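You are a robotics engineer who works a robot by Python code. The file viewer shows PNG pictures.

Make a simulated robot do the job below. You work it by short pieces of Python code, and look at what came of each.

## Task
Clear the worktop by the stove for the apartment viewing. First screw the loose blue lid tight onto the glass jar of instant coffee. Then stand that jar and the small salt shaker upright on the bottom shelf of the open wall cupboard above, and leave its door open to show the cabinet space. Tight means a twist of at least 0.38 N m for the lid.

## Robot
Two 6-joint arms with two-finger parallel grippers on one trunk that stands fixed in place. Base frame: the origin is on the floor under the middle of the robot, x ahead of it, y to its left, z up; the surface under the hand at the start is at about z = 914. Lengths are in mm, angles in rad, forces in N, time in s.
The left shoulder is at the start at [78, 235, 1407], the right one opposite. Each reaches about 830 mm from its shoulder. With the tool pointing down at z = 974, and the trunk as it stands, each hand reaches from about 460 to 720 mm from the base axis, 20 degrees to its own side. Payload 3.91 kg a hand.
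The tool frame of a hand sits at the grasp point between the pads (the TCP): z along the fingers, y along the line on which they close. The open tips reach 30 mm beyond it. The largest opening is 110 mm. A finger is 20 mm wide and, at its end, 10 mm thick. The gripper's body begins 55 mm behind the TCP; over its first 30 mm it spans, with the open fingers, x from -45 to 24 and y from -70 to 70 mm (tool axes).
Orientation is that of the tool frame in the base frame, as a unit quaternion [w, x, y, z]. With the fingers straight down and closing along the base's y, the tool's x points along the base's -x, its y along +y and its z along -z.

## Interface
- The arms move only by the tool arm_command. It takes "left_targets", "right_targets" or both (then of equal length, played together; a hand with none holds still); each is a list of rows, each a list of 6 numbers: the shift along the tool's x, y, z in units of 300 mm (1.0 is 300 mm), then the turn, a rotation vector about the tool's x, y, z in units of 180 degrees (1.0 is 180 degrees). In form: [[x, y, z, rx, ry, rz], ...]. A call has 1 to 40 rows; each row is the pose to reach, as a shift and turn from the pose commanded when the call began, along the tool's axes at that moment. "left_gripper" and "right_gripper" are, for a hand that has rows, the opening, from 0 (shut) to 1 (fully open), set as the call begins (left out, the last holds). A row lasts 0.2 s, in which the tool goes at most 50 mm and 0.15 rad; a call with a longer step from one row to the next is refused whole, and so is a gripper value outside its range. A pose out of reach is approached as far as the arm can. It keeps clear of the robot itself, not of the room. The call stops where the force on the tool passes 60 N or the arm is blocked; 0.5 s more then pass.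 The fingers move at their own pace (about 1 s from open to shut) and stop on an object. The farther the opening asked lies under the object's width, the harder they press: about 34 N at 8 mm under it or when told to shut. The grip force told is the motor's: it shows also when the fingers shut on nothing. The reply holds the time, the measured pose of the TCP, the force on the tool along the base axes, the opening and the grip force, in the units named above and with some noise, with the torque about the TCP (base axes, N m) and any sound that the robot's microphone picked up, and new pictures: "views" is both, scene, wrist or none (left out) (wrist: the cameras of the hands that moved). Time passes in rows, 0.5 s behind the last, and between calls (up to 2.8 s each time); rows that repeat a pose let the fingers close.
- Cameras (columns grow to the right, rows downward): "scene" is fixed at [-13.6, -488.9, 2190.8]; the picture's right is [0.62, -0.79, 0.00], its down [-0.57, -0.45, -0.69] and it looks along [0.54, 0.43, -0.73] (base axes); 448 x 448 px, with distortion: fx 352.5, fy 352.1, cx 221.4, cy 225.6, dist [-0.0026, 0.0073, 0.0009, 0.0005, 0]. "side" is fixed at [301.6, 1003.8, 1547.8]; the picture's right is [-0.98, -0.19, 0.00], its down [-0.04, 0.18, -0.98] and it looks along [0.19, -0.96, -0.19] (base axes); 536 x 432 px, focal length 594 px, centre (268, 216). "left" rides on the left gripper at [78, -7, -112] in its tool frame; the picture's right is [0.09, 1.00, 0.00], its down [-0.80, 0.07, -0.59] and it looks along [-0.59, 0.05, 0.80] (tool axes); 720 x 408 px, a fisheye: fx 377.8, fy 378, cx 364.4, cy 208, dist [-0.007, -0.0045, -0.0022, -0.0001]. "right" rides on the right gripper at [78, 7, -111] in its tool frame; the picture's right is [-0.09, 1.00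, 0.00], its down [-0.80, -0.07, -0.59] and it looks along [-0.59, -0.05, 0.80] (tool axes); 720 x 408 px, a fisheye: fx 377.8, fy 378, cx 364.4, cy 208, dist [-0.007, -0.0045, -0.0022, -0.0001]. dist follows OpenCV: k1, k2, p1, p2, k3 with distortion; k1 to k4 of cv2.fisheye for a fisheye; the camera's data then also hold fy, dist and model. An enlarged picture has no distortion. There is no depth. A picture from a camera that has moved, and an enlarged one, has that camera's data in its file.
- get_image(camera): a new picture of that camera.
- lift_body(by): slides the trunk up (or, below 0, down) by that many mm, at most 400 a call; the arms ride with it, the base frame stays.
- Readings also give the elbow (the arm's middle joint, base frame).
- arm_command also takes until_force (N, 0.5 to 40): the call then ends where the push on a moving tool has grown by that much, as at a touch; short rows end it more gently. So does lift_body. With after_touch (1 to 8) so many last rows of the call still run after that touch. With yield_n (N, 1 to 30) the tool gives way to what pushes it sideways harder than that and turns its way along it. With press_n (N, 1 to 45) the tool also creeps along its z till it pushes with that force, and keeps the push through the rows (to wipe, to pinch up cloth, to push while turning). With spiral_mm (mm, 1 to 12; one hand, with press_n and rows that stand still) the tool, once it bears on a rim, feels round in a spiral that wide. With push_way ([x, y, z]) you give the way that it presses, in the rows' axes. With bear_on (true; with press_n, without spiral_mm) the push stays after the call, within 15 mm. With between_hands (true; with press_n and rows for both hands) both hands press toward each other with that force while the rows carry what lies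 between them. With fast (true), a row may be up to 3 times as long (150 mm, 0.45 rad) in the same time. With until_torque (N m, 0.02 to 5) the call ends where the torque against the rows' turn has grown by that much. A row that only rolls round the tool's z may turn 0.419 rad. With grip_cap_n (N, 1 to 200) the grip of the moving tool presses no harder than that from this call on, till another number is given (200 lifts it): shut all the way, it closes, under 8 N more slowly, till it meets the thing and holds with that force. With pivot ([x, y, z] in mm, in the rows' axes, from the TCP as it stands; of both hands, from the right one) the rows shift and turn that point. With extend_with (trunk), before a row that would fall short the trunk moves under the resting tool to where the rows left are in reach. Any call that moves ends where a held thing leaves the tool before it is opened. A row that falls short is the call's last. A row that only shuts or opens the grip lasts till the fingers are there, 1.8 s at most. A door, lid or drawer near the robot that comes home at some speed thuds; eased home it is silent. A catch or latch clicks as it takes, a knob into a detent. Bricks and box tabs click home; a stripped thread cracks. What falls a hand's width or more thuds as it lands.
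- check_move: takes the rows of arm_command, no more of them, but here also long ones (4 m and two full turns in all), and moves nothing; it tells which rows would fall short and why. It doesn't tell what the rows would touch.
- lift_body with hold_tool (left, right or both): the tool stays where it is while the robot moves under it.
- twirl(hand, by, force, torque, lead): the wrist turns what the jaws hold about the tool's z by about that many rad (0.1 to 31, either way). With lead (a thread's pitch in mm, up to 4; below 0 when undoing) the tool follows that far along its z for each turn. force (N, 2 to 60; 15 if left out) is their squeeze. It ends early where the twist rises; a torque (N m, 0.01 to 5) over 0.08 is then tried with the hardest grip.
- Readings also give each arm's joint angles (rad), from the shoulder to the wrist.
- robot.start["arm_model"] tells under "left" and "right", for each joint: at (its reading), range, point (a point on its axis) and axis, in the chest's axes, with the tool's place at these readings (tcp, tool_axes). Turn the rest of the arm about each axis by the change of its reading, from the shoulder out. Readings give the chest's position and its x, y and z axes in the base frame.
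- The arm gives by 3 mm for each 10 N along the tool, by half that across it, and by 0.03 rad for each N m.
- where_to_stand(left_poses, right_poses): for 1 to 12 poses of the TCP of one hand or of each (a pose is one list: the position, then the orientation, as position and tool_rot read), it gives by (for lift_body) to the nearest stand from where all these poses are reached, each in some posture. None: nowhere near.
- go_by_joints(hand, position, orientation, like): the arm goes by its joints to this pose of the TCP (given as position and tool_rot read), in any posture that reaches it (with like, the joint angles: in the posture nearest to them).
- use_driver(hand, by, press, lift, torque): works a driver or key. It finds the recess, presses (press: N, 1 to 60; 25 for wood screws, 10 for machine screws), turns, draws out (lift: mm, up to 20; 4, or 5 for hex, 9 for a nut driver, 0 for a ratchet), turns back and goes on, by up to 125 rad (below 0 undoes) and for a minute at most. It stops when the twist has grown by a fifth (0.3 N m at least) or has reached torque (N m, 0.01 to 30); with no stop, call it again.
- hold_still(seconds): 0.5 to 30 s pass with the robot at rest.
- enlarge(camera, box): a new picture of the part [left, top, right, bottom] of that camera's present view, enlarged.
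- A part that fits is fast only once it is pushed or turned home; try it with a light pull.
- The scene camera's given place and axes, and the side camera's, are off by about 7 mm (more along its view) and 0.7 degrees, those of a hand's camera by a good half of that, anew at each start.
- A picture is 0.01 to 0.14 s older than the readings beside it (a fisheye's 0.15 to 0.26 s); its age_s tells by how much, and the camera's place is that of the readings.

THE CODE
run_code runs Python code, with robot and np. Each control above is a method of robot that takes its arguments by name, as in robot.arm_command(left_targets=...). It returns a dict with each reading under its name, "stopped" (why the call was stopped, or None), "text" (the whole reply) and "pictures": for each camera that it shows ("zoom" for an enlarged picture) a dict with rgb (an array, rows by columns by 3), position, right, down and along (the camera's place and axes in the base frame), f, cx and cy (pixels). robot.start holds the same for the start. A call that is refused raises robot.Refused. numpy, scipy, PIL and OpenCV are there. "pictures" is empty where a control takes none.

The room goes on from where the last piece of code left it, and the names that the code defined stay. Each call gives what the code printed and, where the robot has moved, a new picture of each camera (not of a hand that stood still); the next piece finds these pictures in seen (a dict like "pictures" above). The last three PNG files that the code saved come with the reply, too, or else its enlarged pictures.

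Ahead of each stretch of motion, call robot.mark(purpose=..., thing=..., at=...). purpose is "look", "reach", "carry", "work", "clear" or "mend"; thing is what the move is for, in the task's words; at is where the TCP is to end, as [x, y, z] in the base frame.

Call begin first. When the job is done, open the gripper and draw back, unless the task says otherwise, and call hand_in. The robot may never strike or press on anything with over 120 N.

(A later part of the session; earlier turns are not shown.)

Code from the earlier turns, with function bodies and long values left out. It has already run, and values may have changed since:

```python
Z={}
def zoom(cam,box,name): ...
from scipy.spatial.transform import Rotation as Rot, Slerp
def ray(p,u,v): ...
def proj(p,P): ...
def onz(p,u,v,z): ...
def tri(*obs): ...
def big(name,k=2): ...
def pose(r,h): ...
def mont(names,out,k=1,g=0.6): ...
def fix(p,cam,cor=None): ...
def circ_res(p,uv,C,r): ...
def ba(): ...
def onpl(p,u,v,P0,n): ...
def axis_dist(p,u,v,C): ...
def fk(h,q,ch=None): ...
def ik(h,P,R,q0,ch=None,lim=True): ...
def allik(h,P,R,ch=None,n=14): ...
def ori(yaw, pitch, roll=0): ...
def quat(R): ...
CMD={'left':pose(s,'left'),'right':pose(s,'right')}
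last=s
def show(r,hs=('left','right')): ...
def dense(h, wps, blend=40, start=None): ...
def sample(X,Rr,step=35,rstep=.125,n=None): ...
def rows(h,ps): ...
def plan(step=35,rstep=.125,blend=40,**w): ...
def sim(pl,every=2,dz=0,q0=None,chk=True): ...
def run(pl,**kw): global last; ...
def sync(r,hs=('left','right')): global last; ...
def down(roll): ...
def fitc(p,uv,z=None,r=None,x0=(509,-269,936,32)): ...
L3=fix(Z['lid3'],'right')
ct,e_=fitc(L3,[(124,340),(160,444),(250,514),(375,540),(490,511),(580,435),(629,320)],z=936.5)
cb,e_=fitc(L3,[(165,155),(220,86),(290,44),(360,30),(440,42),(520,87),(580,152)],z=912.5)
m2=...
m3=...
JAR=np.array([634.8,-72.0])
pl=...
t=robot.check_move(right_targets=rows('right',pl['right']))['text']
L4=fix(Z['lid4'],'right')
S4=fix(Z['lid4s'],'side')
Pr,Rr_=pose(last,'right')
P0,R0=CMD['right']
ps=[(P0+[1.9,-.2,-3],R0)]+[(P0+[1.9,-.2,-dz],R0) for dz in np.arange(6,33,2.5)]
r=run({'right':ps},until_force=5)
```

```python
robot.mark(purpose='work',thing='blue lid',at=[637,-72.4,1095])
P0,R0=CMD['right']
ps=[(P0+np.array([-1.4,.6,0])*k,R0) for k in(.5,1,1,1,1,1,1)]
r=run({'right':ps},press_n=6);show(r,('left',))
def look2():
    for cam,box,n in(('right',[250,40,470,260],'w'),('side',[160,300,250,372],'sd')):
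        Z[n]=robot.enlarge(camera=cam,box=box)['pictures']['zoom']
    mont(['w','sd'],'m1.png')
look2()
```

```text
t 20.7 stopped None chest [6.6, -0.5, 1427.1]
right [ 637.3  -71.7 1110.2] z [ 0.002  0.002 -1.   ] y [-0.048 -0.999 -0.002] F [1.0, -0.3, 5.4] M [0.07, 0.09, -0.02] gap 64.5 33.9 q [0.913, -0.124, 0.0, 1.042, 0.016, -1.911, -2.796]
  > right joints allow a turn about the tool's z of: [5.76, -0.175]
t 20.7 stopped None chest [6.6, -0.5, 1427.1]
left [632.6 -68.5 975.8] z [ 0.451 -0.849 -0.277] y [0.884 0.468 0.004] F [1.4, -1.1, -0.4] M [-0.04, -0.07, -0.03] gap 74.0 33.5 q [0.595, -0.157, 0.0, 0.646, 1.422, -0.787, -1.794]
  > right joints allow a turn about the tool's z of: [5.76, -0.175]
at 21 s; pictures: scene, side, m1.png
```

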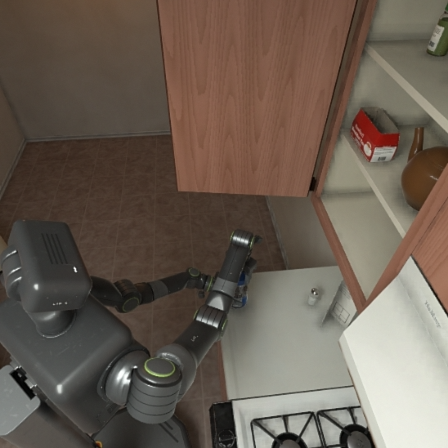

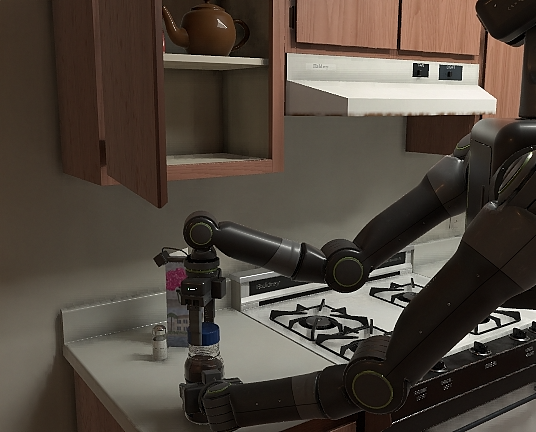

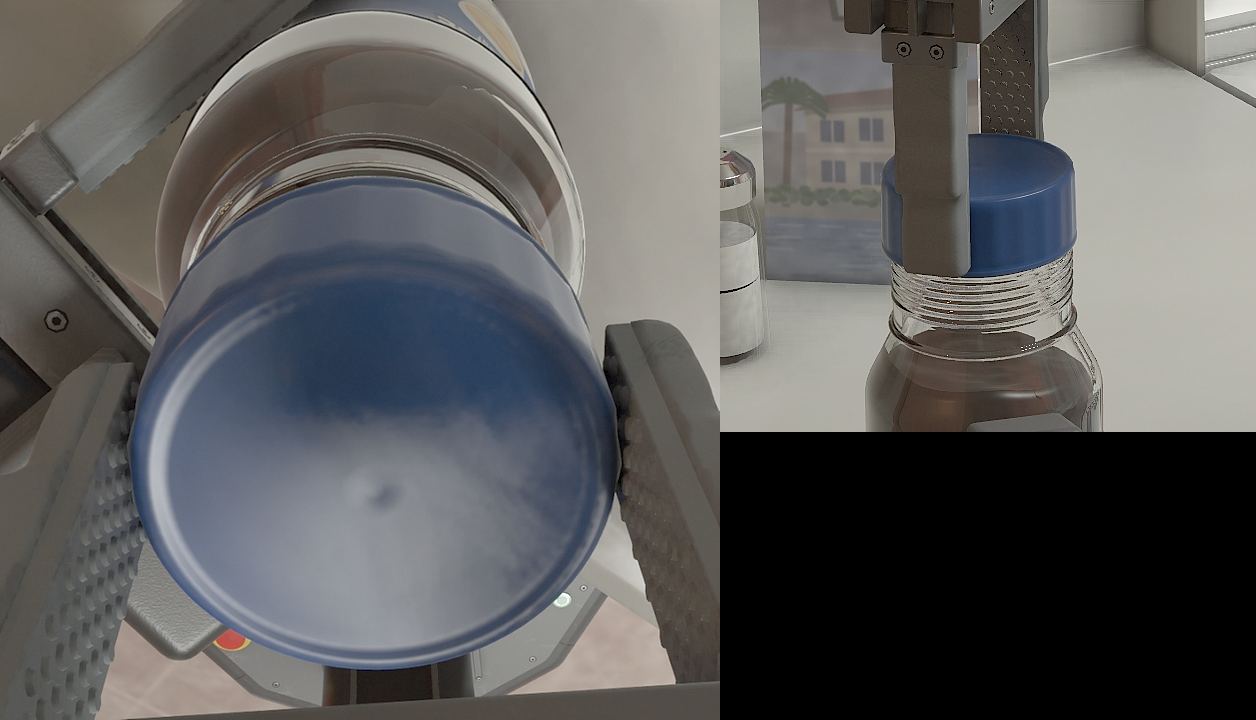

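```python
P0,R0=CMD['right']
ps=[(P0+np.array([-1.4,.8,0])*k,R0) for k in(.6,1,1,1,1,1,1,1)]
r=run({'right':ps},press_n=4);show(r,('left',));look2()
```

```text
t 22.7 stopped None chest [6.5, 0.7, 1426.7]
right [ 635.   -70.9 1101.3] z [ 0.002 -0.    -1.   ] y [-0.048 -0.999 -0.   ] F [2.0, -0.4, 0.4] M [0.04, -0.04, -0.01] gap 64.5 34.0 q [0.897, -0.131, 0.0, 1.04, 0.002, -1.894, -2.8]
  > right joints allow a turn about the tool's z of: [5.76, -0.175]
t 22.7 stopped None chest [6.5, 0.7, 1426.7]
left [632.9 -68.6 975.7] z [ 0.448 -0.85  -0.278] y [0.885 0.465 0.002] F [-1.4, 0.1, 1.2] M [0.01, -0.03, 0.03] gap 73.9 33.7 q [0.593, -0.157, 0.0, 0.651, 1.417, -0.787, -1.787]
  > right joints allow a turn about the tool's z of: [5.76, -0.175]
at 23 s; pictures: scene, right, side, m1.png
```

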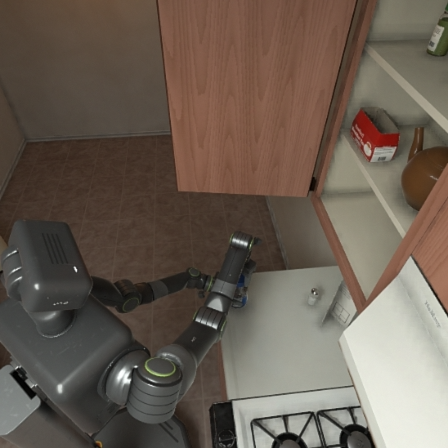

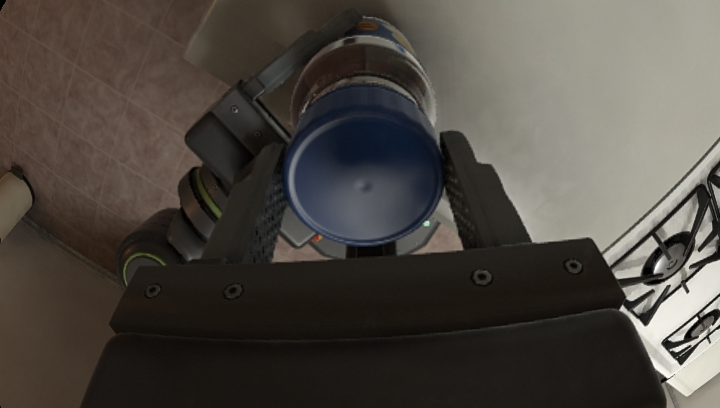

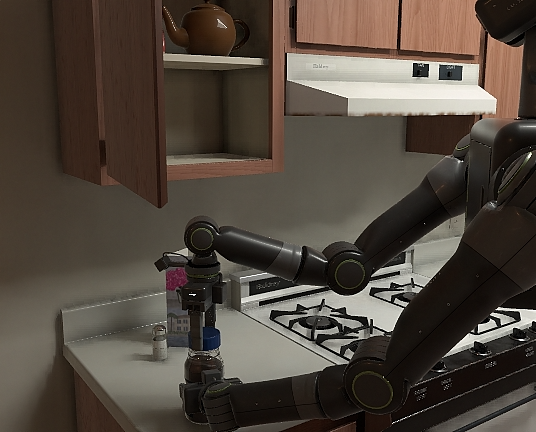

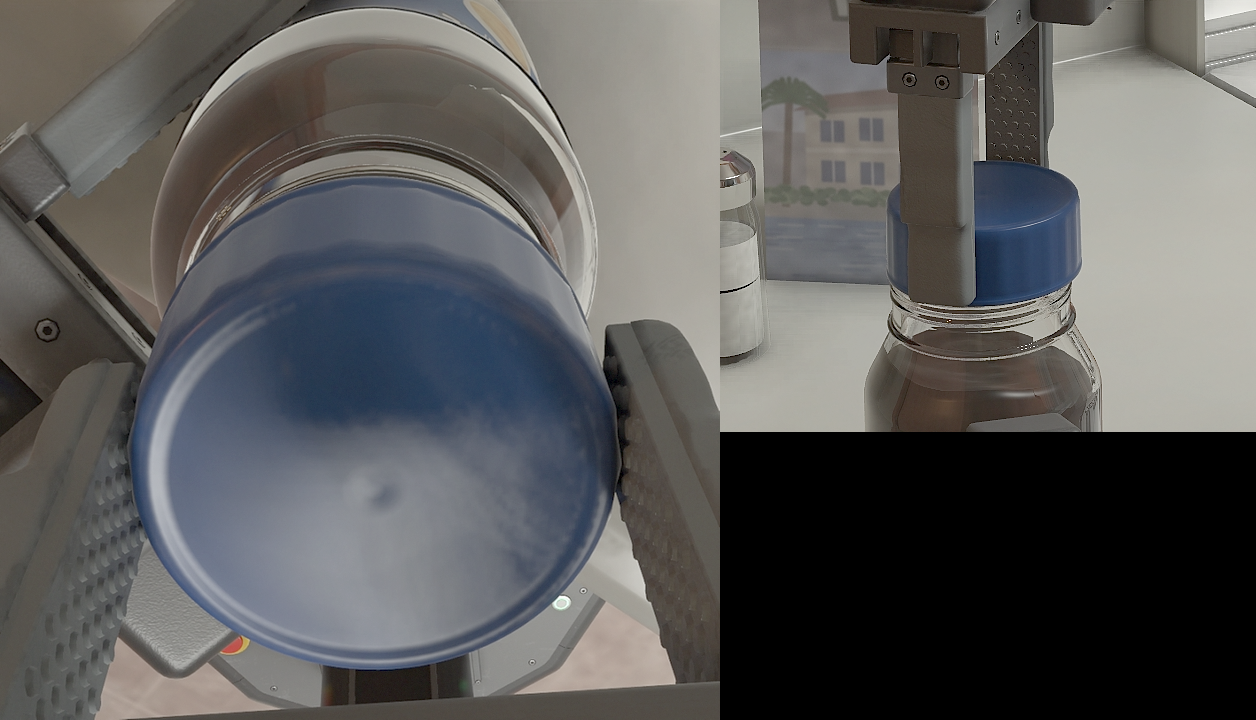

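```python
P0,R0=CMD['right']
ps=[(P0+np.array([.7,-.2,0])*k,R0) for k in(1,1,1,1,1,1,1)]
r=run({'right':ps},press_n=6);show(r,('left',));look2()
```

```text
t 24.3 stopped None chest [5.0, -0.6, 1426.5]
right [ 636.3  -71.7 1091.6] z [ 0.002 -0.    -1.   ] y [-0.046 -0.999 -0.   ] F [0.9, 0.0, 5.3] M [0.02, -0.04, 0.0] gap 64.5 33.8 q [0.894, -0.131, 0.0, 1.011, 0.002, -1.859, -2.8]
  > right joints allow a turn about the tool's z of: [5.76, -0.175]
t 24.3 stopped None chest [5.0, -0.6, 1426.5]
left [632.8 -68.7 975.6] z [ 0.449 -0.85  -0.277] y [0.885 0.467 0.001] F [-0.4, -0.4, -0.3] M [0.04, 0.04, -0.01] gap 73.9 33.4 q [0.597, -0.157, 0.0, 0.642, 1.422, -0.785, -1.792]
  > right joints allow a turn about the tool's z of: [5.76, -0.175]
at 24 s; pictures: scene, right, side, m1.png
```

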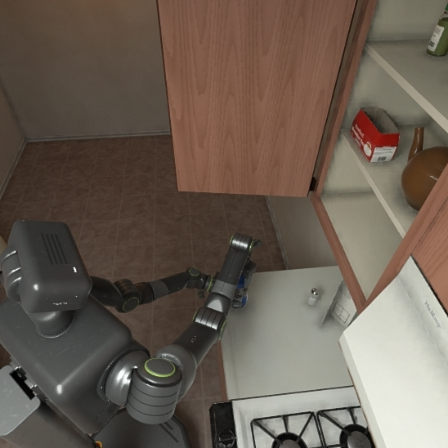

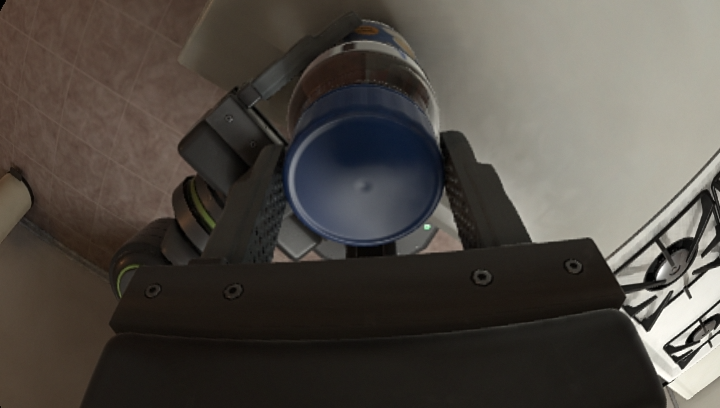

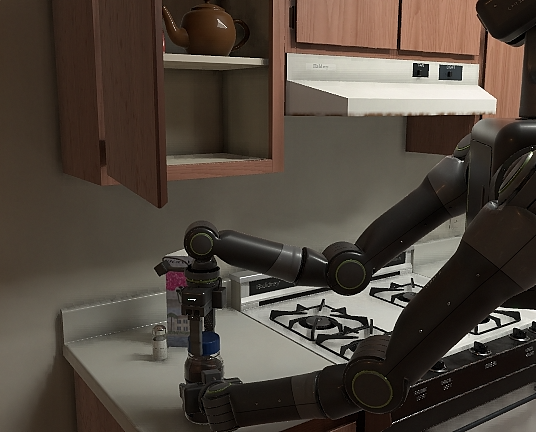

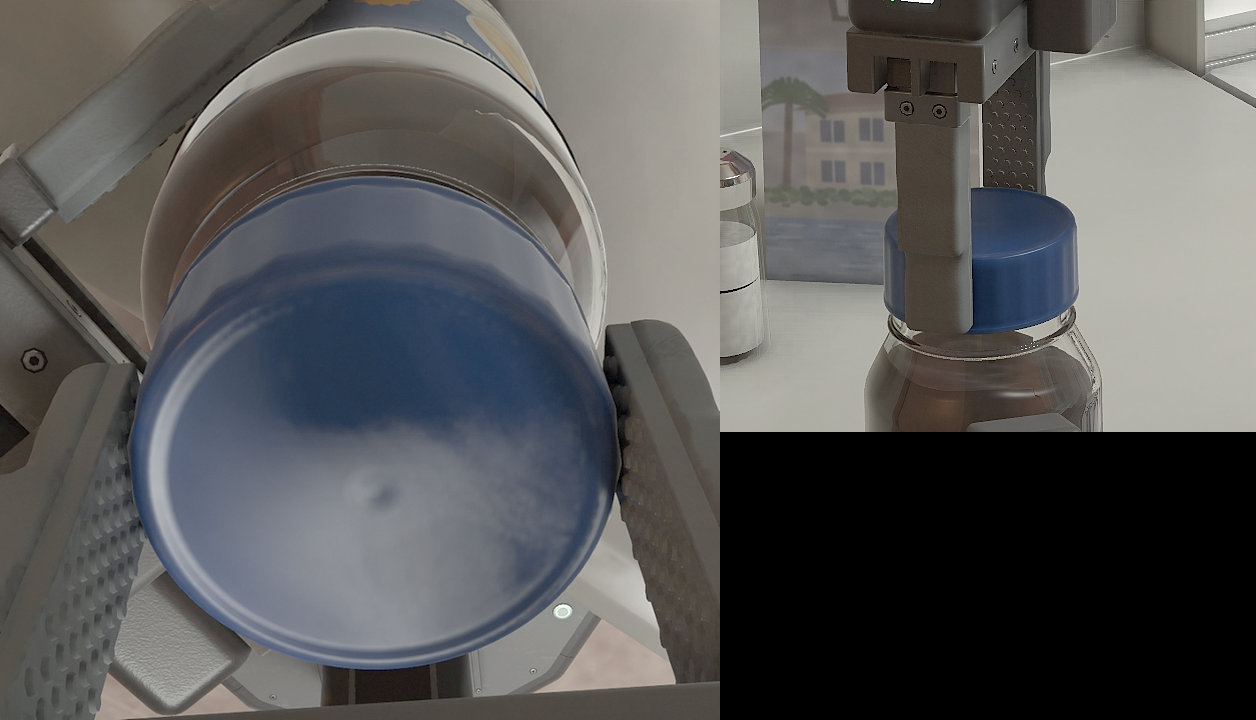

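```python
robot.mark(purpose='work',thing='blue lid',at=[636,-72,1088])
def turn(angs,**kw):
    global last
    r=robot.arm_command(right_targets=[[0,0,0,0,0,float(a_/np.pi)] for a_ in angs],**kw);last=r;CMD['right']=pose(r,'right');show(r);return r
angs=np.cumsum([.12,.22]+[.28]*10+[.2,.16]+[.12]*18);print(angs[-1])
print(robot.check_move(right_targets=[[0,0,0,0,0,float(a_/np.pi)] for a_ in angs])['text'])
try:
    r=turn(angs,press_n=6,until_torque=0.3)
except robot.Refused as ex: print('refused',ex)
look2()
```

```text
5.660000000000004
every row is in reach
t 29.4 stopped stopped in row 23 (right hand): the torque grew by the amount asked; the commanded pose is now the measured one chest [7.4, 0.8, 1425.8]
left [635.1 -66.2 976.1] z [ 0.449 -0.85  -0.277] y [0.885 0.467 0.001] F [0.0, 0.3, 0.6] M [0.1, -0.04, 0.28] gap 73.9 33.4 q [0.597, -0.157, 0.0, 0.646, 1.421, -0.787, -1.791]
right [ 636.9  -70.3 1087.7] z [-0.001  0.006 -1.   ] y [0.971 0.239 0.001] F [1.6, 0.7, 0.8] M [0.02, -0.11, -0.29] gap 64.5 33.8 q [0.892, -0.133, 0.0, 1.009, 0.003, -1.857, 1.625]
  > right joints allow a turn about the tool's z of: [1.396, -4.538]
  > stopped in row 23 (right hand): the torque grew by the amount asked; the commanded pose is now the measured one
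at 29 s; pictures: scene, right, side, m1.png
```

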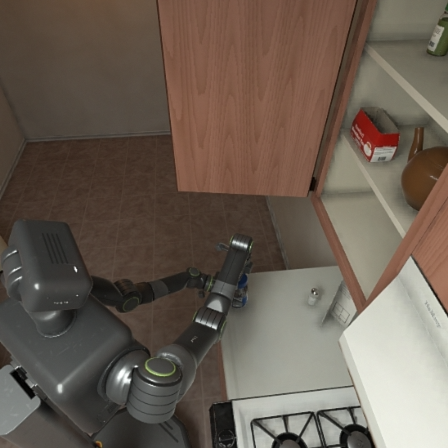

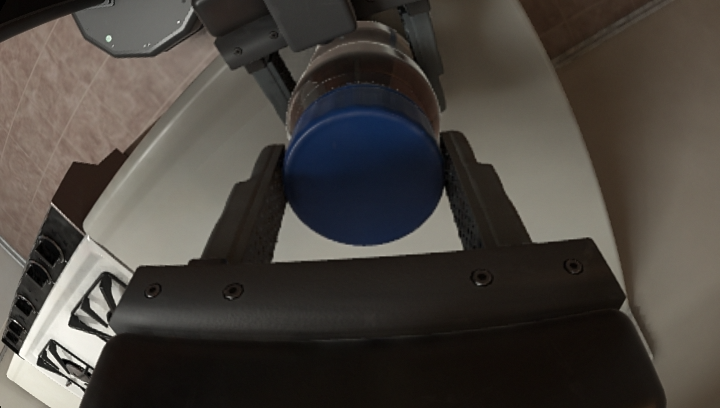

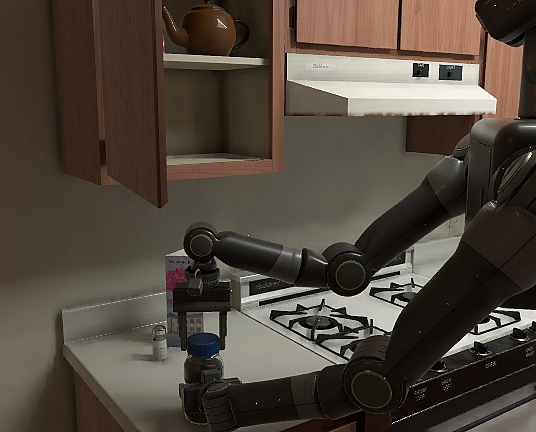

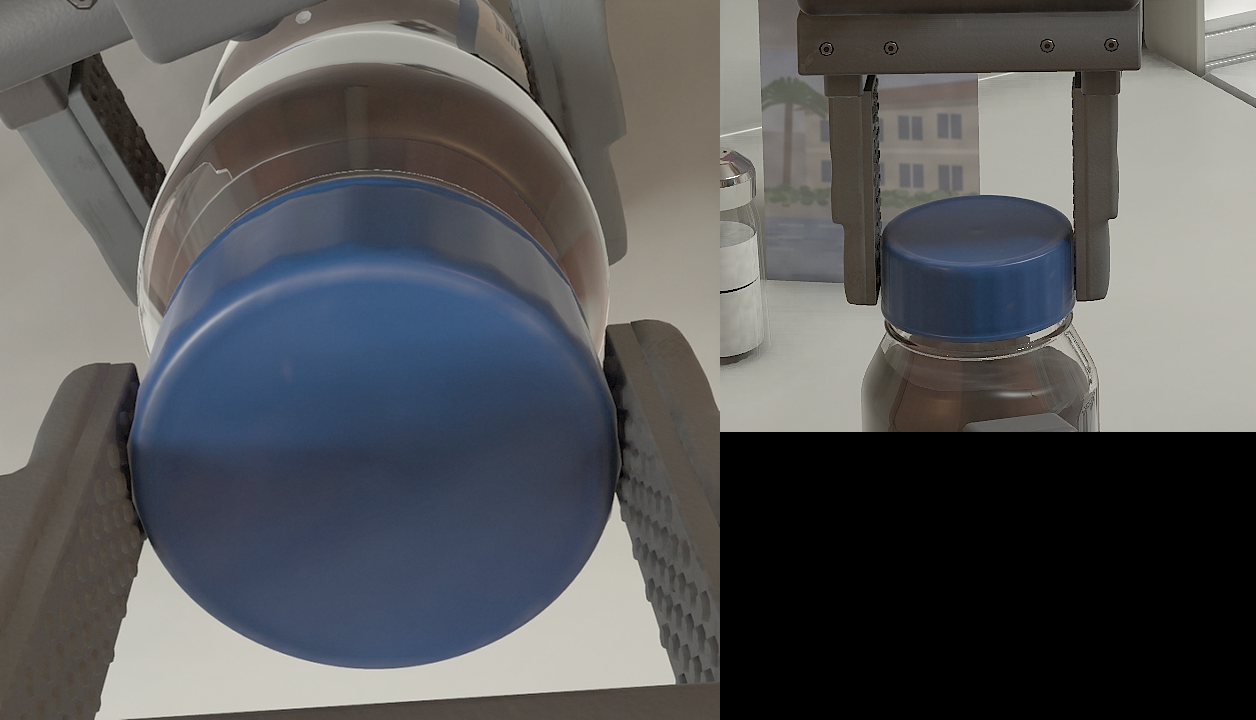

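```python
r=turn(np.cumsum([.03]*20),until_torque=0.28)
look2()
```

```text
t 30.4 stopped stopped in row 3 (right hand): the torque grew by the amount asked; the commanded pose is now the measured one chest [7.0, 0.7, 1425.9]
left [634.3 -67.8 977. ] z [ 0.438 -0.855 -0.276] y [0.891 0.455 0.003] F [-2.0, -2.0, -0.1] M [0.11, -0.16, 0.24] gap 73.9 33.3 q [0.606, -0.152, 0.0, 0.632, 1.428, -0.799, -1.801]
right [ 636.1  -71.9 1088.6] z [ 0.001  0.004 -1.   ] y [0.98  0.201 0.002] F [2.5, 1.0, 0.0] M [0.06, -0.08, -0.25] gap 64.5 34.1 q [0.888, -0.133, 0.0, 1.014, 0.003, -1.857, 1.662]
  > right joints allow a turn about the tool's z of: [1.222, -4.538]
  > stopped in row 3 (right hand): the torque grew by the amount asked; the commanded pose is now the measured one
at 30 s; pictures: scene, side, m1.png
```

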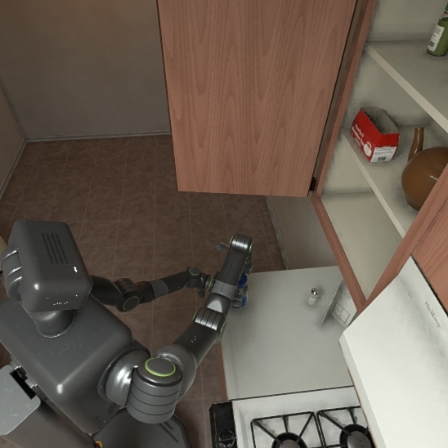

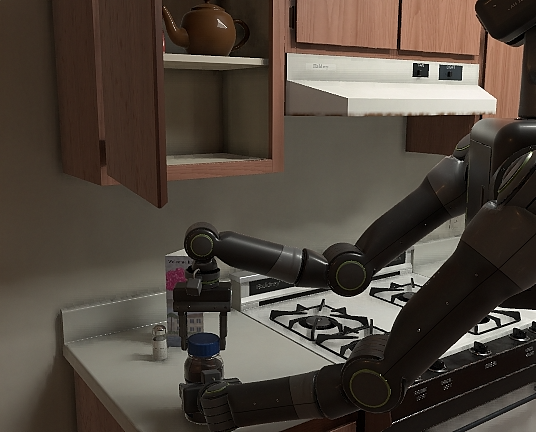

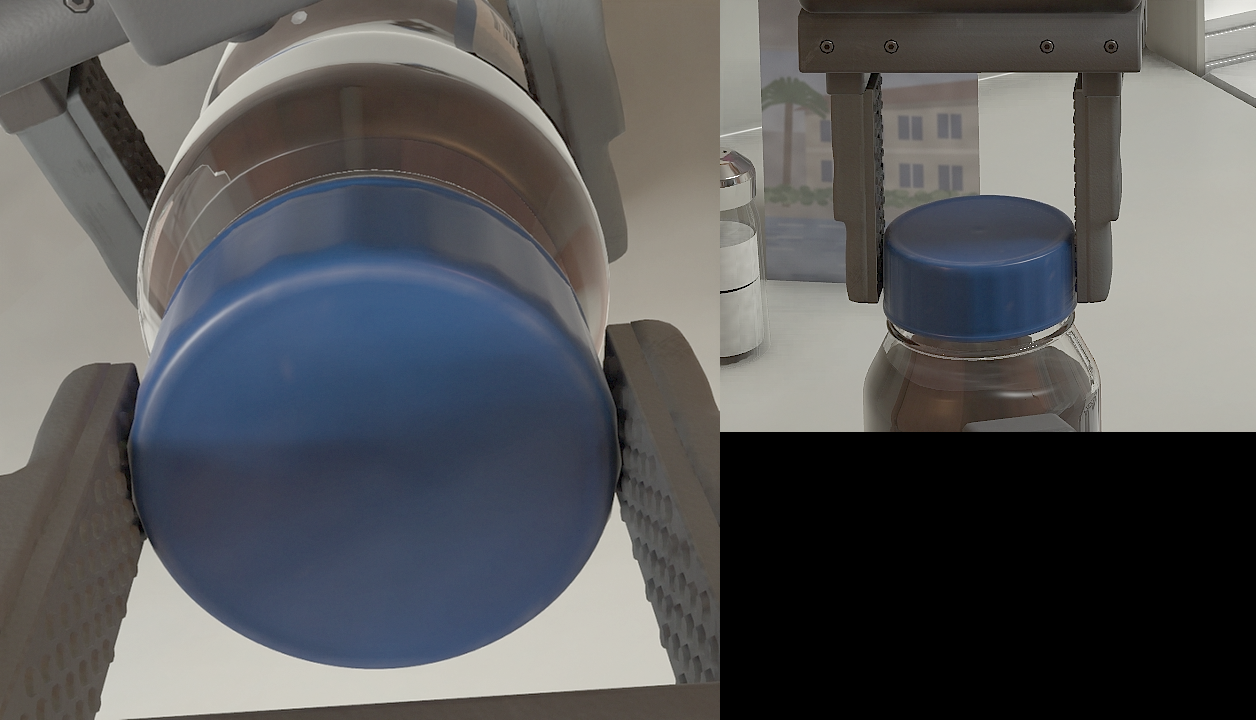

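```python
r=turn([.015,.03,.045,.045,.045,.045],until_torque=0.6)
look2()
```

```text
t 32.6 stopped None chest [7.7, 0.7, 1425.8]
left [634.  -67.8 977. ] z [ 0.424 -0.862 -0.278] y [0.898 0.441 0.002] F [-0.3, -1.3, 0.1] M [0.13, -0.04, -0.46] gap 73.9 32.6 q [0.613, -0.15, 0.0, 0.623, 1.428, -0.815, -1.803]
right [ 636.   -72.  1088.6] z [-0.001  0.006 -1.   ] y [0.984 0.18  0.001] F [1.3, 1.9, -3.3] M [0.0, -0.04, 0.41] gap 64.5 34.0 q [0.887, -0.133, 0.0, 1.018, 0.005, -1.861, 1.684]
  > right joints allow a turn about the tool's z of: [1.222, -4.712]
at 33 s; pictures: scene, side, m1.png
```

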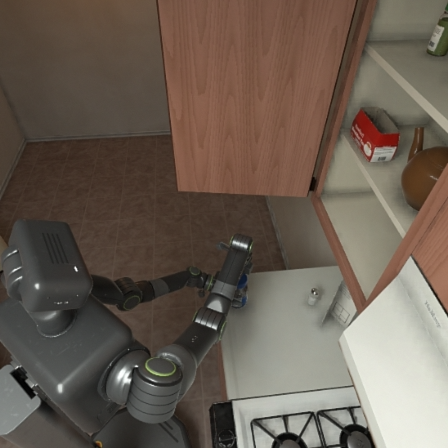

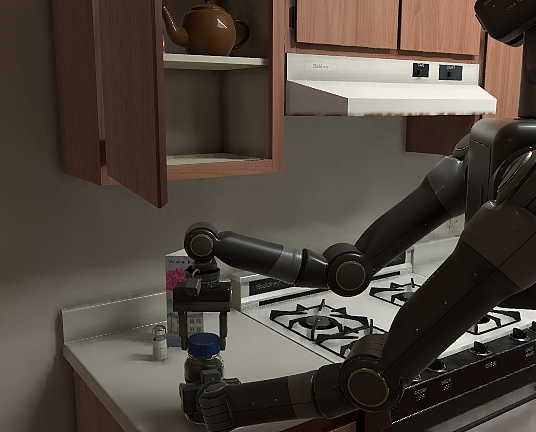

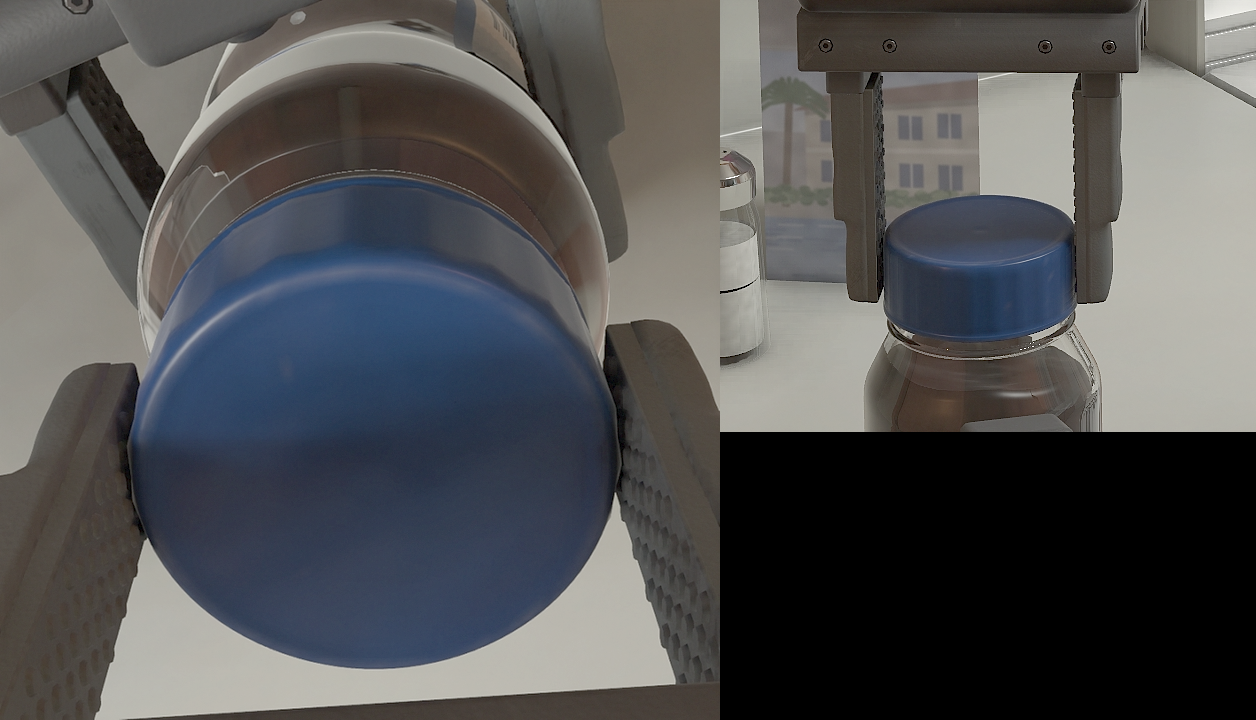

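```python
r=turn([.009,.018,.018,.018,.018],until_torque=0.45)
```

```text
t 33.7 stopped None chest [7.3, 0.9, 1425.9]
left [634.1 -67.9 977. ] z [ 0.423 -0.861 -0.281] y [0.898 0.441 0.   ] F [0.6, -1.8, -0.1] M [0.08, 0.03, -0.42] gap 73.9 33.2 q [0.616, -0.148, 0.0, 0.618, 1.428, -0.813, -1.803]
right [ 636.3  -72.2 1088.6] z [-0.003  0.005 -1.   ] y [ 0.987  0.162 -0.002] F [0.5, 2.1, 0.5] M [0.05, 0.0, 0.47] gap 64.5 33.9 q [0.89, -0.129, 0.0, 1.011, 0.01, -1.859, 1.703]
  > right joints allow a turn about the tool's z of: [1.222, -4.712]
at 34 s; pictures: scene, side
```

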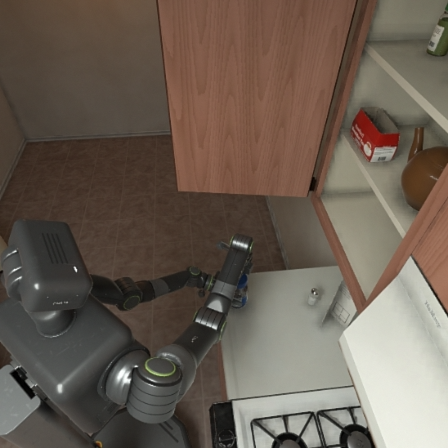

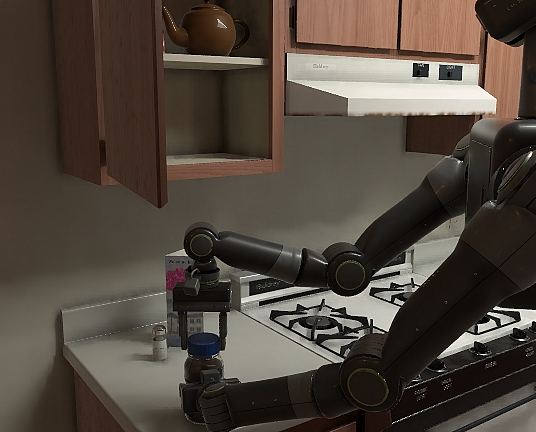

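```python
r=turn([.025,.05,.075,.1,.1,.1,.1],until_torque=0.25)
look2()
```

```text
t 36.0 stopped None chest [7.5, 0.8, 1425.8]
left [633.9 -67.8 977. ] z [ 0.42  -0.863 -0.28 ] y [0.9   0.437 0.001] F [0.9, -2.2, -0.3] M [0.02, -0.03, -0.58] gap 73.9 33.5 q [0.616, -0.148, 0.0, 0.616, 1.431, -0.819, -1.808]
right [ 636.1  -72.1 1088.6] z [-0.002  0.007 -1.   ] y [ 0.998  0.065 -0.001] F [-0.5, 0.9, 0.4] M [0.04, -0.07, 0.6] gap 64.5 33.5 q [0.888, -0.131, 0.0, 1.016, 0.007, -1.859, 1.801]
  > right joints allow a turn about the tool's z of: [1.047, -4.712]
at 36 s; pictures: scene, right, side, m1.png
```

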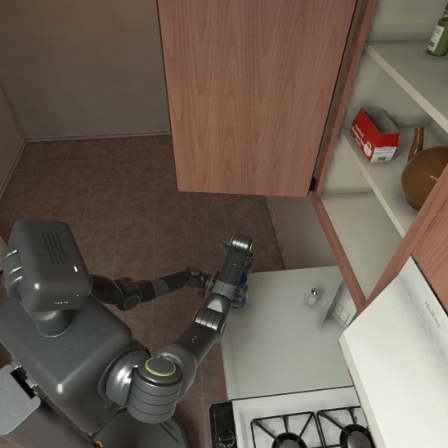

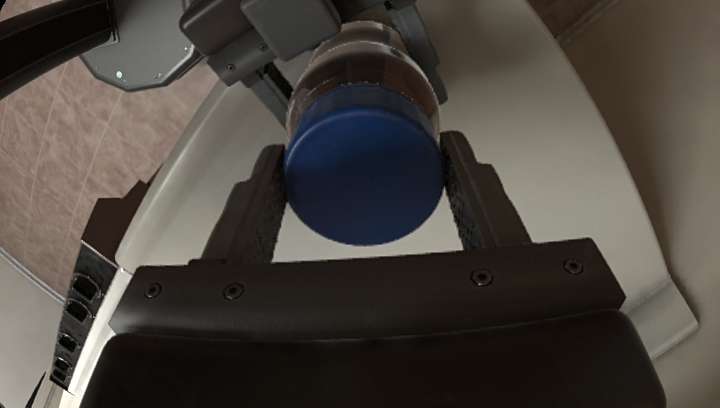

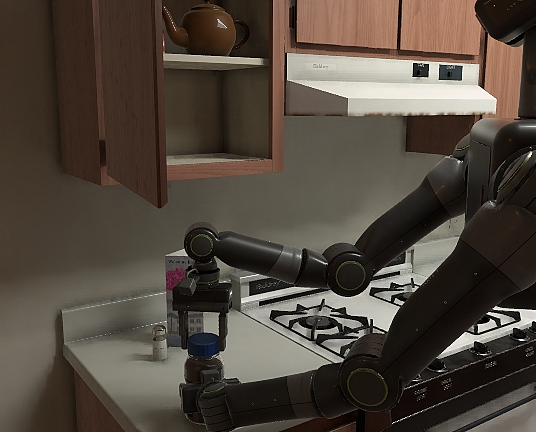

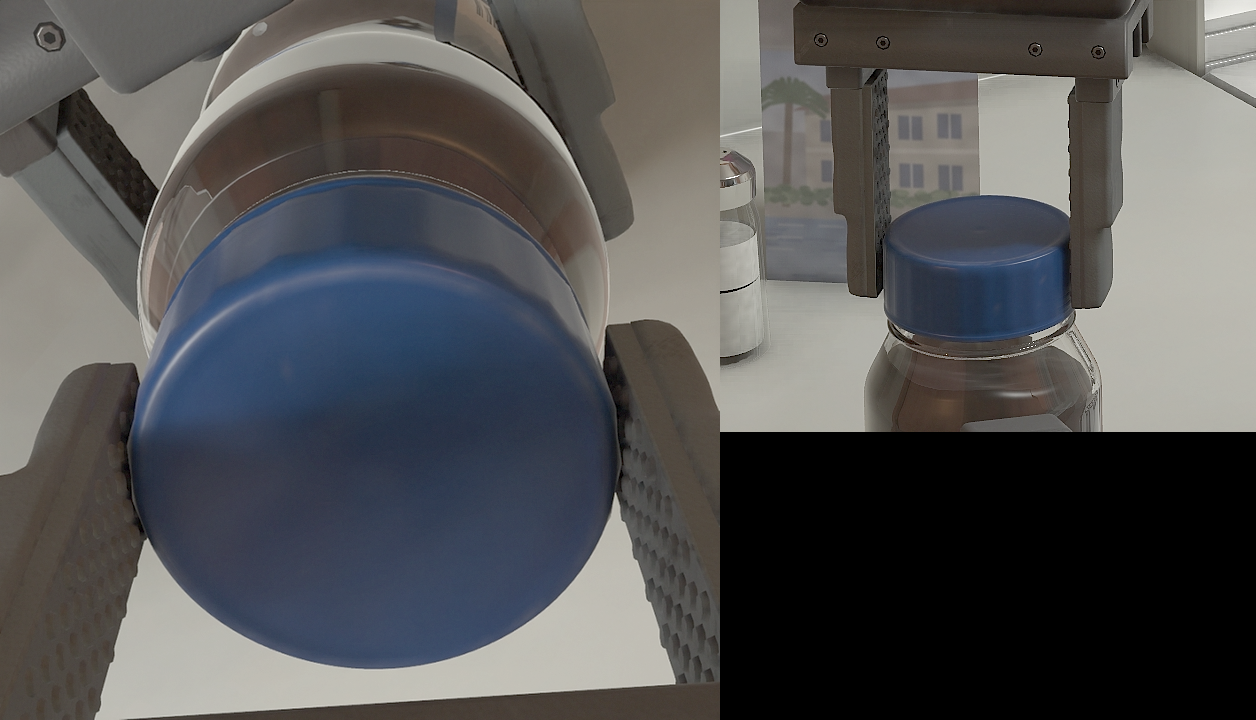

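```python
def boxpts(x,y,z,d=6):
    g=np.meshgrid(*[np.linspace(a_,b_,max(2,int(abs(b_-a_)/d)+1)) for a_,b_ in(x,y,z)]);return np.stack([v.ravel() for v in g],1)
def hand(gap):
    g=gap/2
    return np.vstack([boxpts((-11,11),(g,g+14),(-55,30)),boxpts((-11,11),(-g-14,-g),(-55,30)),boxpts((-24,24),(-60,60),(-100,-55),10),boxpts((-45,-24),(-16,16),(-92,-55)),boxpts((-35,35),(-38,38),(-228,-100),12),boxpts((65,98),(-10,24),(-132,-103))])
def cyl(X,C,r,z0,z1):
    dr=np.linalg.norm(X[:,:2]-C,axis=1)-r;dz=np.maximum(z0-X[:,2],X[:,2]-z1)
    return np.where((dr>0)&(dz>0),np.hypot(dr,dz),np.maximum(dr,dz)).min()
def jard(X,C,z0=913):return min(cyl(X,C,40.5,z0,z0+120),cyl(X,C,33.5,z0,z0+166))
JAR=np.array([635.7,-71.8])
RJ=ori(32,18);PJ=np.r_[JAR,1009]-3*RJ[:,2];PJpre=PJ-90*RJ[:,2]
P0,R0=CMD['right'];CMD['left']=pose(last,'left');Pl,Rl=CMD['left']
pl=plan(step=35,rstep=.14,blend=25,right=[(P0+[0,0,38],R0@Rot.from_rotvec([0,0,-.3]).as_matrix()),(np.array([565,-125,1118]),None),(PJpre-8*RJ[:,2]+[0,0,8],RJ),(PJpre,RJ)],
  left=[(Pl-100*Rl[:,2],Rl),(np.array([480,290,1110]),ori(-45,25))])
for p,R in pl['right']:
    X=hand(110)@R.T+p;print(round(jard(X,JAR)),end=' ')
print()
from scipy.spatial import cKDTree
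for (p,R),(p2,R2) in zip(pl['right'],pl['left']):
    X=hand(110)@R.T+p;Y=hand(110)@R2.T+p2;print((round(jard(Y,JAR)),round(cKDTree(X).query(Y)[0].min())),end=' ')
print()
q=sim(pl,every=3)
print(ik('right',PJ,RJ,q,np.array(last['chest position'])))
```

```text
21 22 22 23 23 24 26 27 27 26 24 24 24 24 29 37 44 46 39 
(14, 52) (15, 79) (21, 96) (35, 99) (51, 110) (67, 123) (84, 136) (103, 147) (122, 153) (142, 160) (162, 168) (183, 178) (204, 190) (225, 205) (245, 224) (267, 244) (288, 264) (303, 279) (311, 288) 
right 0 [ 636.  -72. 1097.] [ 0.9  -0.13  0.    1.02  0.02 -1.88  1.74] el [ 363. -156. 1220.] wr [ 633.  -74. 1290.] 0.0
right 3 [ 625.  -81. 1125.] [ 0.82 -0.16  0.    1.27 -0.1  -1.95  1.33] el [ 343. -150. 1199.] wr [ 599.  -76. 1317.] 0.0
right 6 [ 599.  -99. 1122.] [ 0.58 -0.25  0.    1.62 -0.31 -1.79  0.88] el [ 277. -134. 1149.] wr [ 522.  -93. 1300.] 0.0
right 9 [ 575. -117. 1117.] [ 0.34 -0.3   0.    1.88 -0.28 -1.53  0.45] el [ 207. -127. 1116.] wr [ 454. -124. 1270.] 0.0
right 12 [ 562. -124. 1098.] [ 0.14 -0.25  0.    1.95 -0.02 -1.19  0.04] el [ 148. -147. 1093.] wr [ 411. -160. 1216.] 0.0
right 15 [ 557. -123. 1066.] [ 0.03 -0.13  0.    1.85  0.43 -0.86 -0.47] el [ 113. -191. 1080.] wr [ 396. -196. 1148.] 0.0
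right 18 [ 561. -119. 1038.] [ 0.03 -0.06  0.    1.68  0.81 -0.72 -0.92] el [ 114. -216. 1077.] wr [ 404. -215. 1100.] 0.0
left 0 [629. -58. 980.] [ 0.57 -0.14  0.    0.71  1.38 -0.85 -1.74] el [ 283.  169. 1142.] wr [ 545.  105. 1035.] 0.0
left 3 [ 599.    3. 1000.] [ 0.39 -0.07  0.    1.08  1.26 -0.99 -1.53] el [ 233.  202. 1109.] wr [ 516.  166. 1055.] 0.0
left 6 [ 573.   64. 1023.] [ 0.25  0.02  0.    1.36  1.22 -1.05 -1.34] el [ 192.  237. 1092.] wr [ 482.  221. 1082.] 0.0
left 9 [ 548.  125. 1046.] [ 0.15  0.14  0.    1.58  1.22 -1.06 -1.17] el [ 157.  282. 1087.] wr [ 446.  274. 1112.] 0.0
left 12 [ 523.  186. 1070.] [ 0.06  0.31  0.    1.75  1.26 -1.03 -1.01] el [ 125.  339. 1094.] wr [ 411.  325. 1142.] 0.0
left 15 [ 498.  247. 1094.] [-0.03  0.52  0.    1.87  1.35 -0.94 -0.88] el [  93.  407. 1121.] wr [ 378.  376. 1172.] 0.0
left 18 [ 480.  290. 1110.] [-0.1   0.69  0.    1.93  1.43 -0.84 -0.82] el [  70.  456. 1155.] wr [ 355.  411. 1192.] 0.0
right hand would fall short: row 8, 9, 10, 11, 12, 13, 14, 15, 16, 17, 18, 19 (row 8: the arm would meet the robot's body; short by 8.0 mm and 0.105 rad; another posture of the arm reaches the last pose; with extend_with the robot looks for a place from which the rows are in reach)
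(array([ 0.266, -0.098,  0.   ,  1.292,  0.886, -0.544, -1.053]), 3.04505253939881e-13)
at 36 s; pictures: scene, side
```

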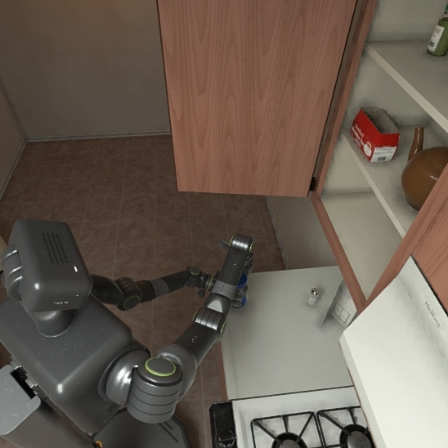

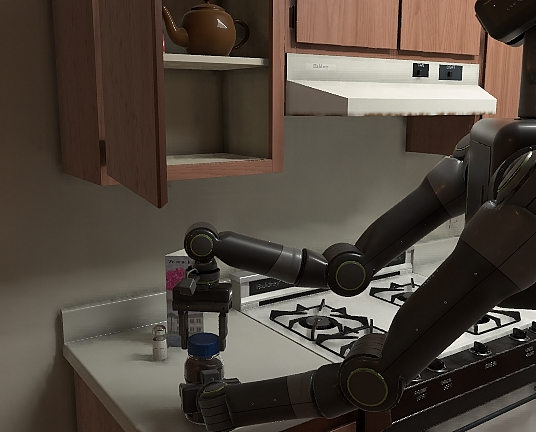

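```python
r0=np.degrees(Rot.from_matrix(ori(32,90).T@R0).as_rotvec()[2]);print(r0)
def o_(t):return ori(32,90-72*t,r0*.88*(1-t))
pl=plan(step=35,rstep=.14,blend=25,right=[(P0+[0,0,38],o_(0)),(np.array([600,-100,1122]),o_(.25)),(np.array([568,-122,1112]),o_(.5)),(np.array([557,-123,1080]),o_(.75)),(PJpre,RJ)],
  left=[(Pl-100*Rl[:,2],Rl),(np.array([480,290,1110]),ori(-45,25))])
print([round(jard(hand(110)@R.T+p,JAR)) for p,R in pl['right']],[round((hand(110)@R.T+p)[:,2].min()) for p,R in pl['right']])
print([round(cKDTree(hand(110)@R.T+p).query(hand(110)@R2.T+p2)[0].min()) for (p,R),(p2,R2) in zip(pl['right'],pl['left'])])
q=sim(pl,every=3)
X=hand(110)@RJ.T+PJ;print(jard(X,JAR),X[:,2].min())
```

```text
118.27284400468844
[21, 22, 23, 24, 27, 29, 31, 31, 31, 32, 31, 30, 29, 32, 35, 39, 40, 39, 39] [1069, 1088, 1090, 1085, 1079, 1073, 1067, 1061, 1056, 1050, 1045, 1040, 1034, 1030, 1026, 1021, 999, 983, 976]
[53, 82, 96, 98, 108, 124, 137, 141, 146, 152, 160, 170, 183, 199, 219, 241, 263, 280, 288]
right 0 [ 636.  -72. 1099.] [ 0.9  -0.13  0.    1.03  0.01 -1.89  1.73] el [ 363. -155. 1220.] wr [ 633.  -73. 1292.] 0.0
right 3 [ 620.  -84. 1125.] [ 0.79 -0.13  0.    1.33 -0.   -1.95  1.33] el [ 339. -162. 1191.] wr [ 593.  -95. 1316.] 0.0
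right 6 [ 594. -104. 1120.] [ 0.58 -0.12  0.    1.65  0.07 -1.85  0.93] el [ 288. -179. 1144.] wr [ 530. -139. 1300.] 0.0
right 9 [ 571. -119. 1110.] [ 0.39 -0.09  0.    1.84  0.19 -1.66  0.55] el [ 232. -197. 1110.] wr [ 474. -177. 1269.] 0.0
right 12 [ 560. -123. 1089.] [ 0.21 -0.08  0.    1.9   0.3  -1.34  0.12] el [ 173. -204. 1089.] wr [ 434. -196. 1217.] 0.0
right 15 [ 559. -121. 1060.] [ 0.08 -0.08  0.    1.82  0.51 -0.95 -0.41] el [ 129. -209. 1079.] wr [ 410. -208. 1151.] 0.0
right 18 [ 561. -119. 1038.] [ 0.03 -0.06  0.    1.68  0.81 -0.72 -0.92] el [ 114. -216. 1077.] wr [ 404. -215. 1100.] 0.0
left 0 [629. -58. 980.] [ 0.57 -0.14  0.    0.71  1.38 -0.85 -1.74] el [ 283.  169. 1142.] wr [ 545.  105. 1035.] 0.0
left 3 [ 599.    3. 1000.] [ 0.39 -0.07  0.    1.08  1.26 -0.99 -1.53] el [ 233.  202. 1109.] wr [ 516.  166. 1055.] 0.0
left 6 [ 573.   64. 1023.] [ 0.25  0.02  0.    1.36  1.22 -1.05 -1.34] el [ 192.  237. 1092.] wr [ 482.  221. 1082.] 0.0
left 9 [ 548.  125. 1046.] [ 0.15  0.14  0.    1.58  1.22 -1.06 -1.17] el [ 157.  282. 1087.] wr [ 446.  274. 1112.] 0.0
left 12 [ 523.  186. 1070.] [ 0.06  0.31  0.    1.75  1.26 -1.03 -1.01] el [ 125.  339. 1094.] wr [ 411.  325. 1142.] 0.0
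left 15 [ 498.  247. 1094.] [-0.03  0.52  0.    1.87  1.35 -0.94 -0.88] el [  93.  407. 1121.] wr [ 378.  376. 1172.] 0.0
left 18 [ 480.  290. 1110.] [-0.1   0.69  0.    1.93  1.43 -0.84 -0.82] el [  70.  456. 1155.] wr [ 355.  411. 1192.] 0.0
every row is in reach
7.879431717348076 948.5522628068194
at 36 s; pictures: scene, side
```

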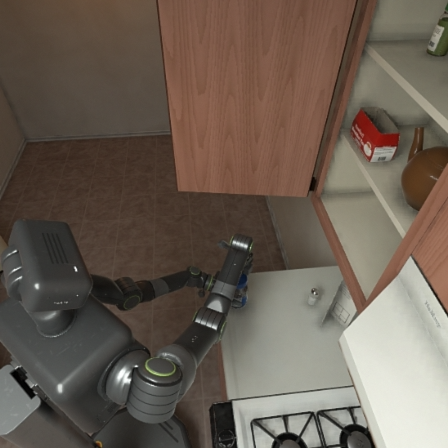

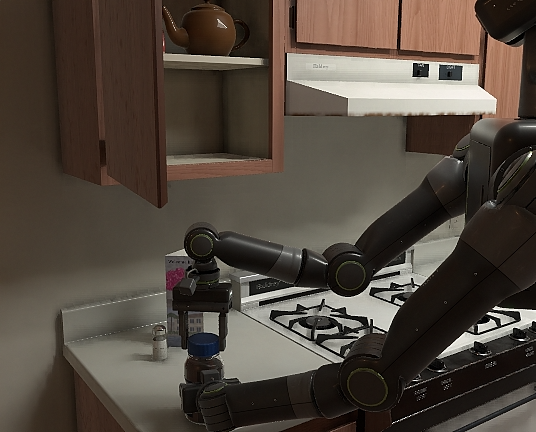

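```python
robot.mark(purpose='clear',thing='blue lid',at=(P0+[0,0,38]).tolist())
r=run({h:[CMD[h]] for h in('left','right')},left_gripper=1,right_gripper=1)
for h in('left','right'):CMD[h]=pose(r,h)
assert r['left_finger_gap']>100 and r['right_finger_gap']>100
robot.mark(purpose='reach',thing='glass jar of instant coffee',at=PJ.tolist())
P0,R0=CMD['right'];Pl,Rl=CMD['left']
pl=plan(step=35,rstep=.135,blend=25,right=[(P0+[0,0,38],o_(0)),(np.array([600,-100,1122]),o_(.25)),(np.array([568,-122,1112]),o_(.5)),(np.array([557,-123,1080]),o_(.75)),(PJpre,RJ)],
  left=[(Pl-100*Rl[:,2],Rl),(np.array([480,290,1110]),ori(-45,25))])
def go(pl,**kw):
    t=robot.check_move(**{h+'_targets':rows(h,ps) for h,ps in pl.items()})['text']
    assert 'every row' in t,t
    return run(pl,**kw)
r=go(pl)
def zz(cam,box,n):
    Z[n]=robot.enlarge(camera=cam,box=box)['pictures']['zoom'];return fix(Z[n],cam)
W=zz('right',[220,0,500,280],'w');S_=zz('side',[130,300,290,430],'sd');C_=zz('scene',[205,262,285,342],'sc');mont(['w','sd','sc'],'m1.png')
```

```text
t 37.8 stopped None chest [7.1, 0.8, 1425.8]
left [633.1 -68.4 976.8] z [ 0.437 -0.855 -0.28 ] y [0.891 0.455 0.001] F [-0.1, -0.3, 0.8] M [0.03, 0.01, -0.03] gap 110.0 0.1 q [0.607, -0.154, 0.0, 0.63, 1.426, -0.801, -1.798]
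right [ 636.3  -72.1 1088.6] z [-0.003  0.006 -1.   ] y [ 0.998  0.058 -0.003] F [0.2, 0.1, -0.5] M [0.0, -0.01, 0.0] gap 109.7 0.0 q [0.89, -0.131, 0.0, 1.009, 0.007, -1.859, 1.81]
  > left joints allow a turn about the tool's z of: [1.047, -4.712]
  > right joints allow a turn about the tool's z of: [1.047, -4.712]
t 42.9 stopped None chest [3.6, 3.1, 1426.6]
right [ 561.1 -114.9 1037.3] z [ 0.805  0.507 -0.309] y [-0.534  0.845 -0.004] F [-0.3, -0.1, 0.2] M [-0.01, -0.01, -0.01] gap 109.7 0.1 q [0.042, -0.056, 0.0, 1.663, 0.827, -0.705, -0.939]
left [ 481.8  289.1 1107.4] z [ 0.637 -0.647 -0.418] y [0.713 0.701 0.001] F [-0.7, 0.3, 0.4] M [-0.02, -0.03, -0.01] gap 110.0 0.0 q [-0.086, 0.672, 0.0, 1.904, 1.44, -0.846, -0.845]
  > left joints allow a turn about the tool's z of: [2.094, -3.84]
  > right joints allow a turn about the tool's z of: [3.84, -2.094]
at 43 s; pictures: scene, right, left, side, m1.png
```

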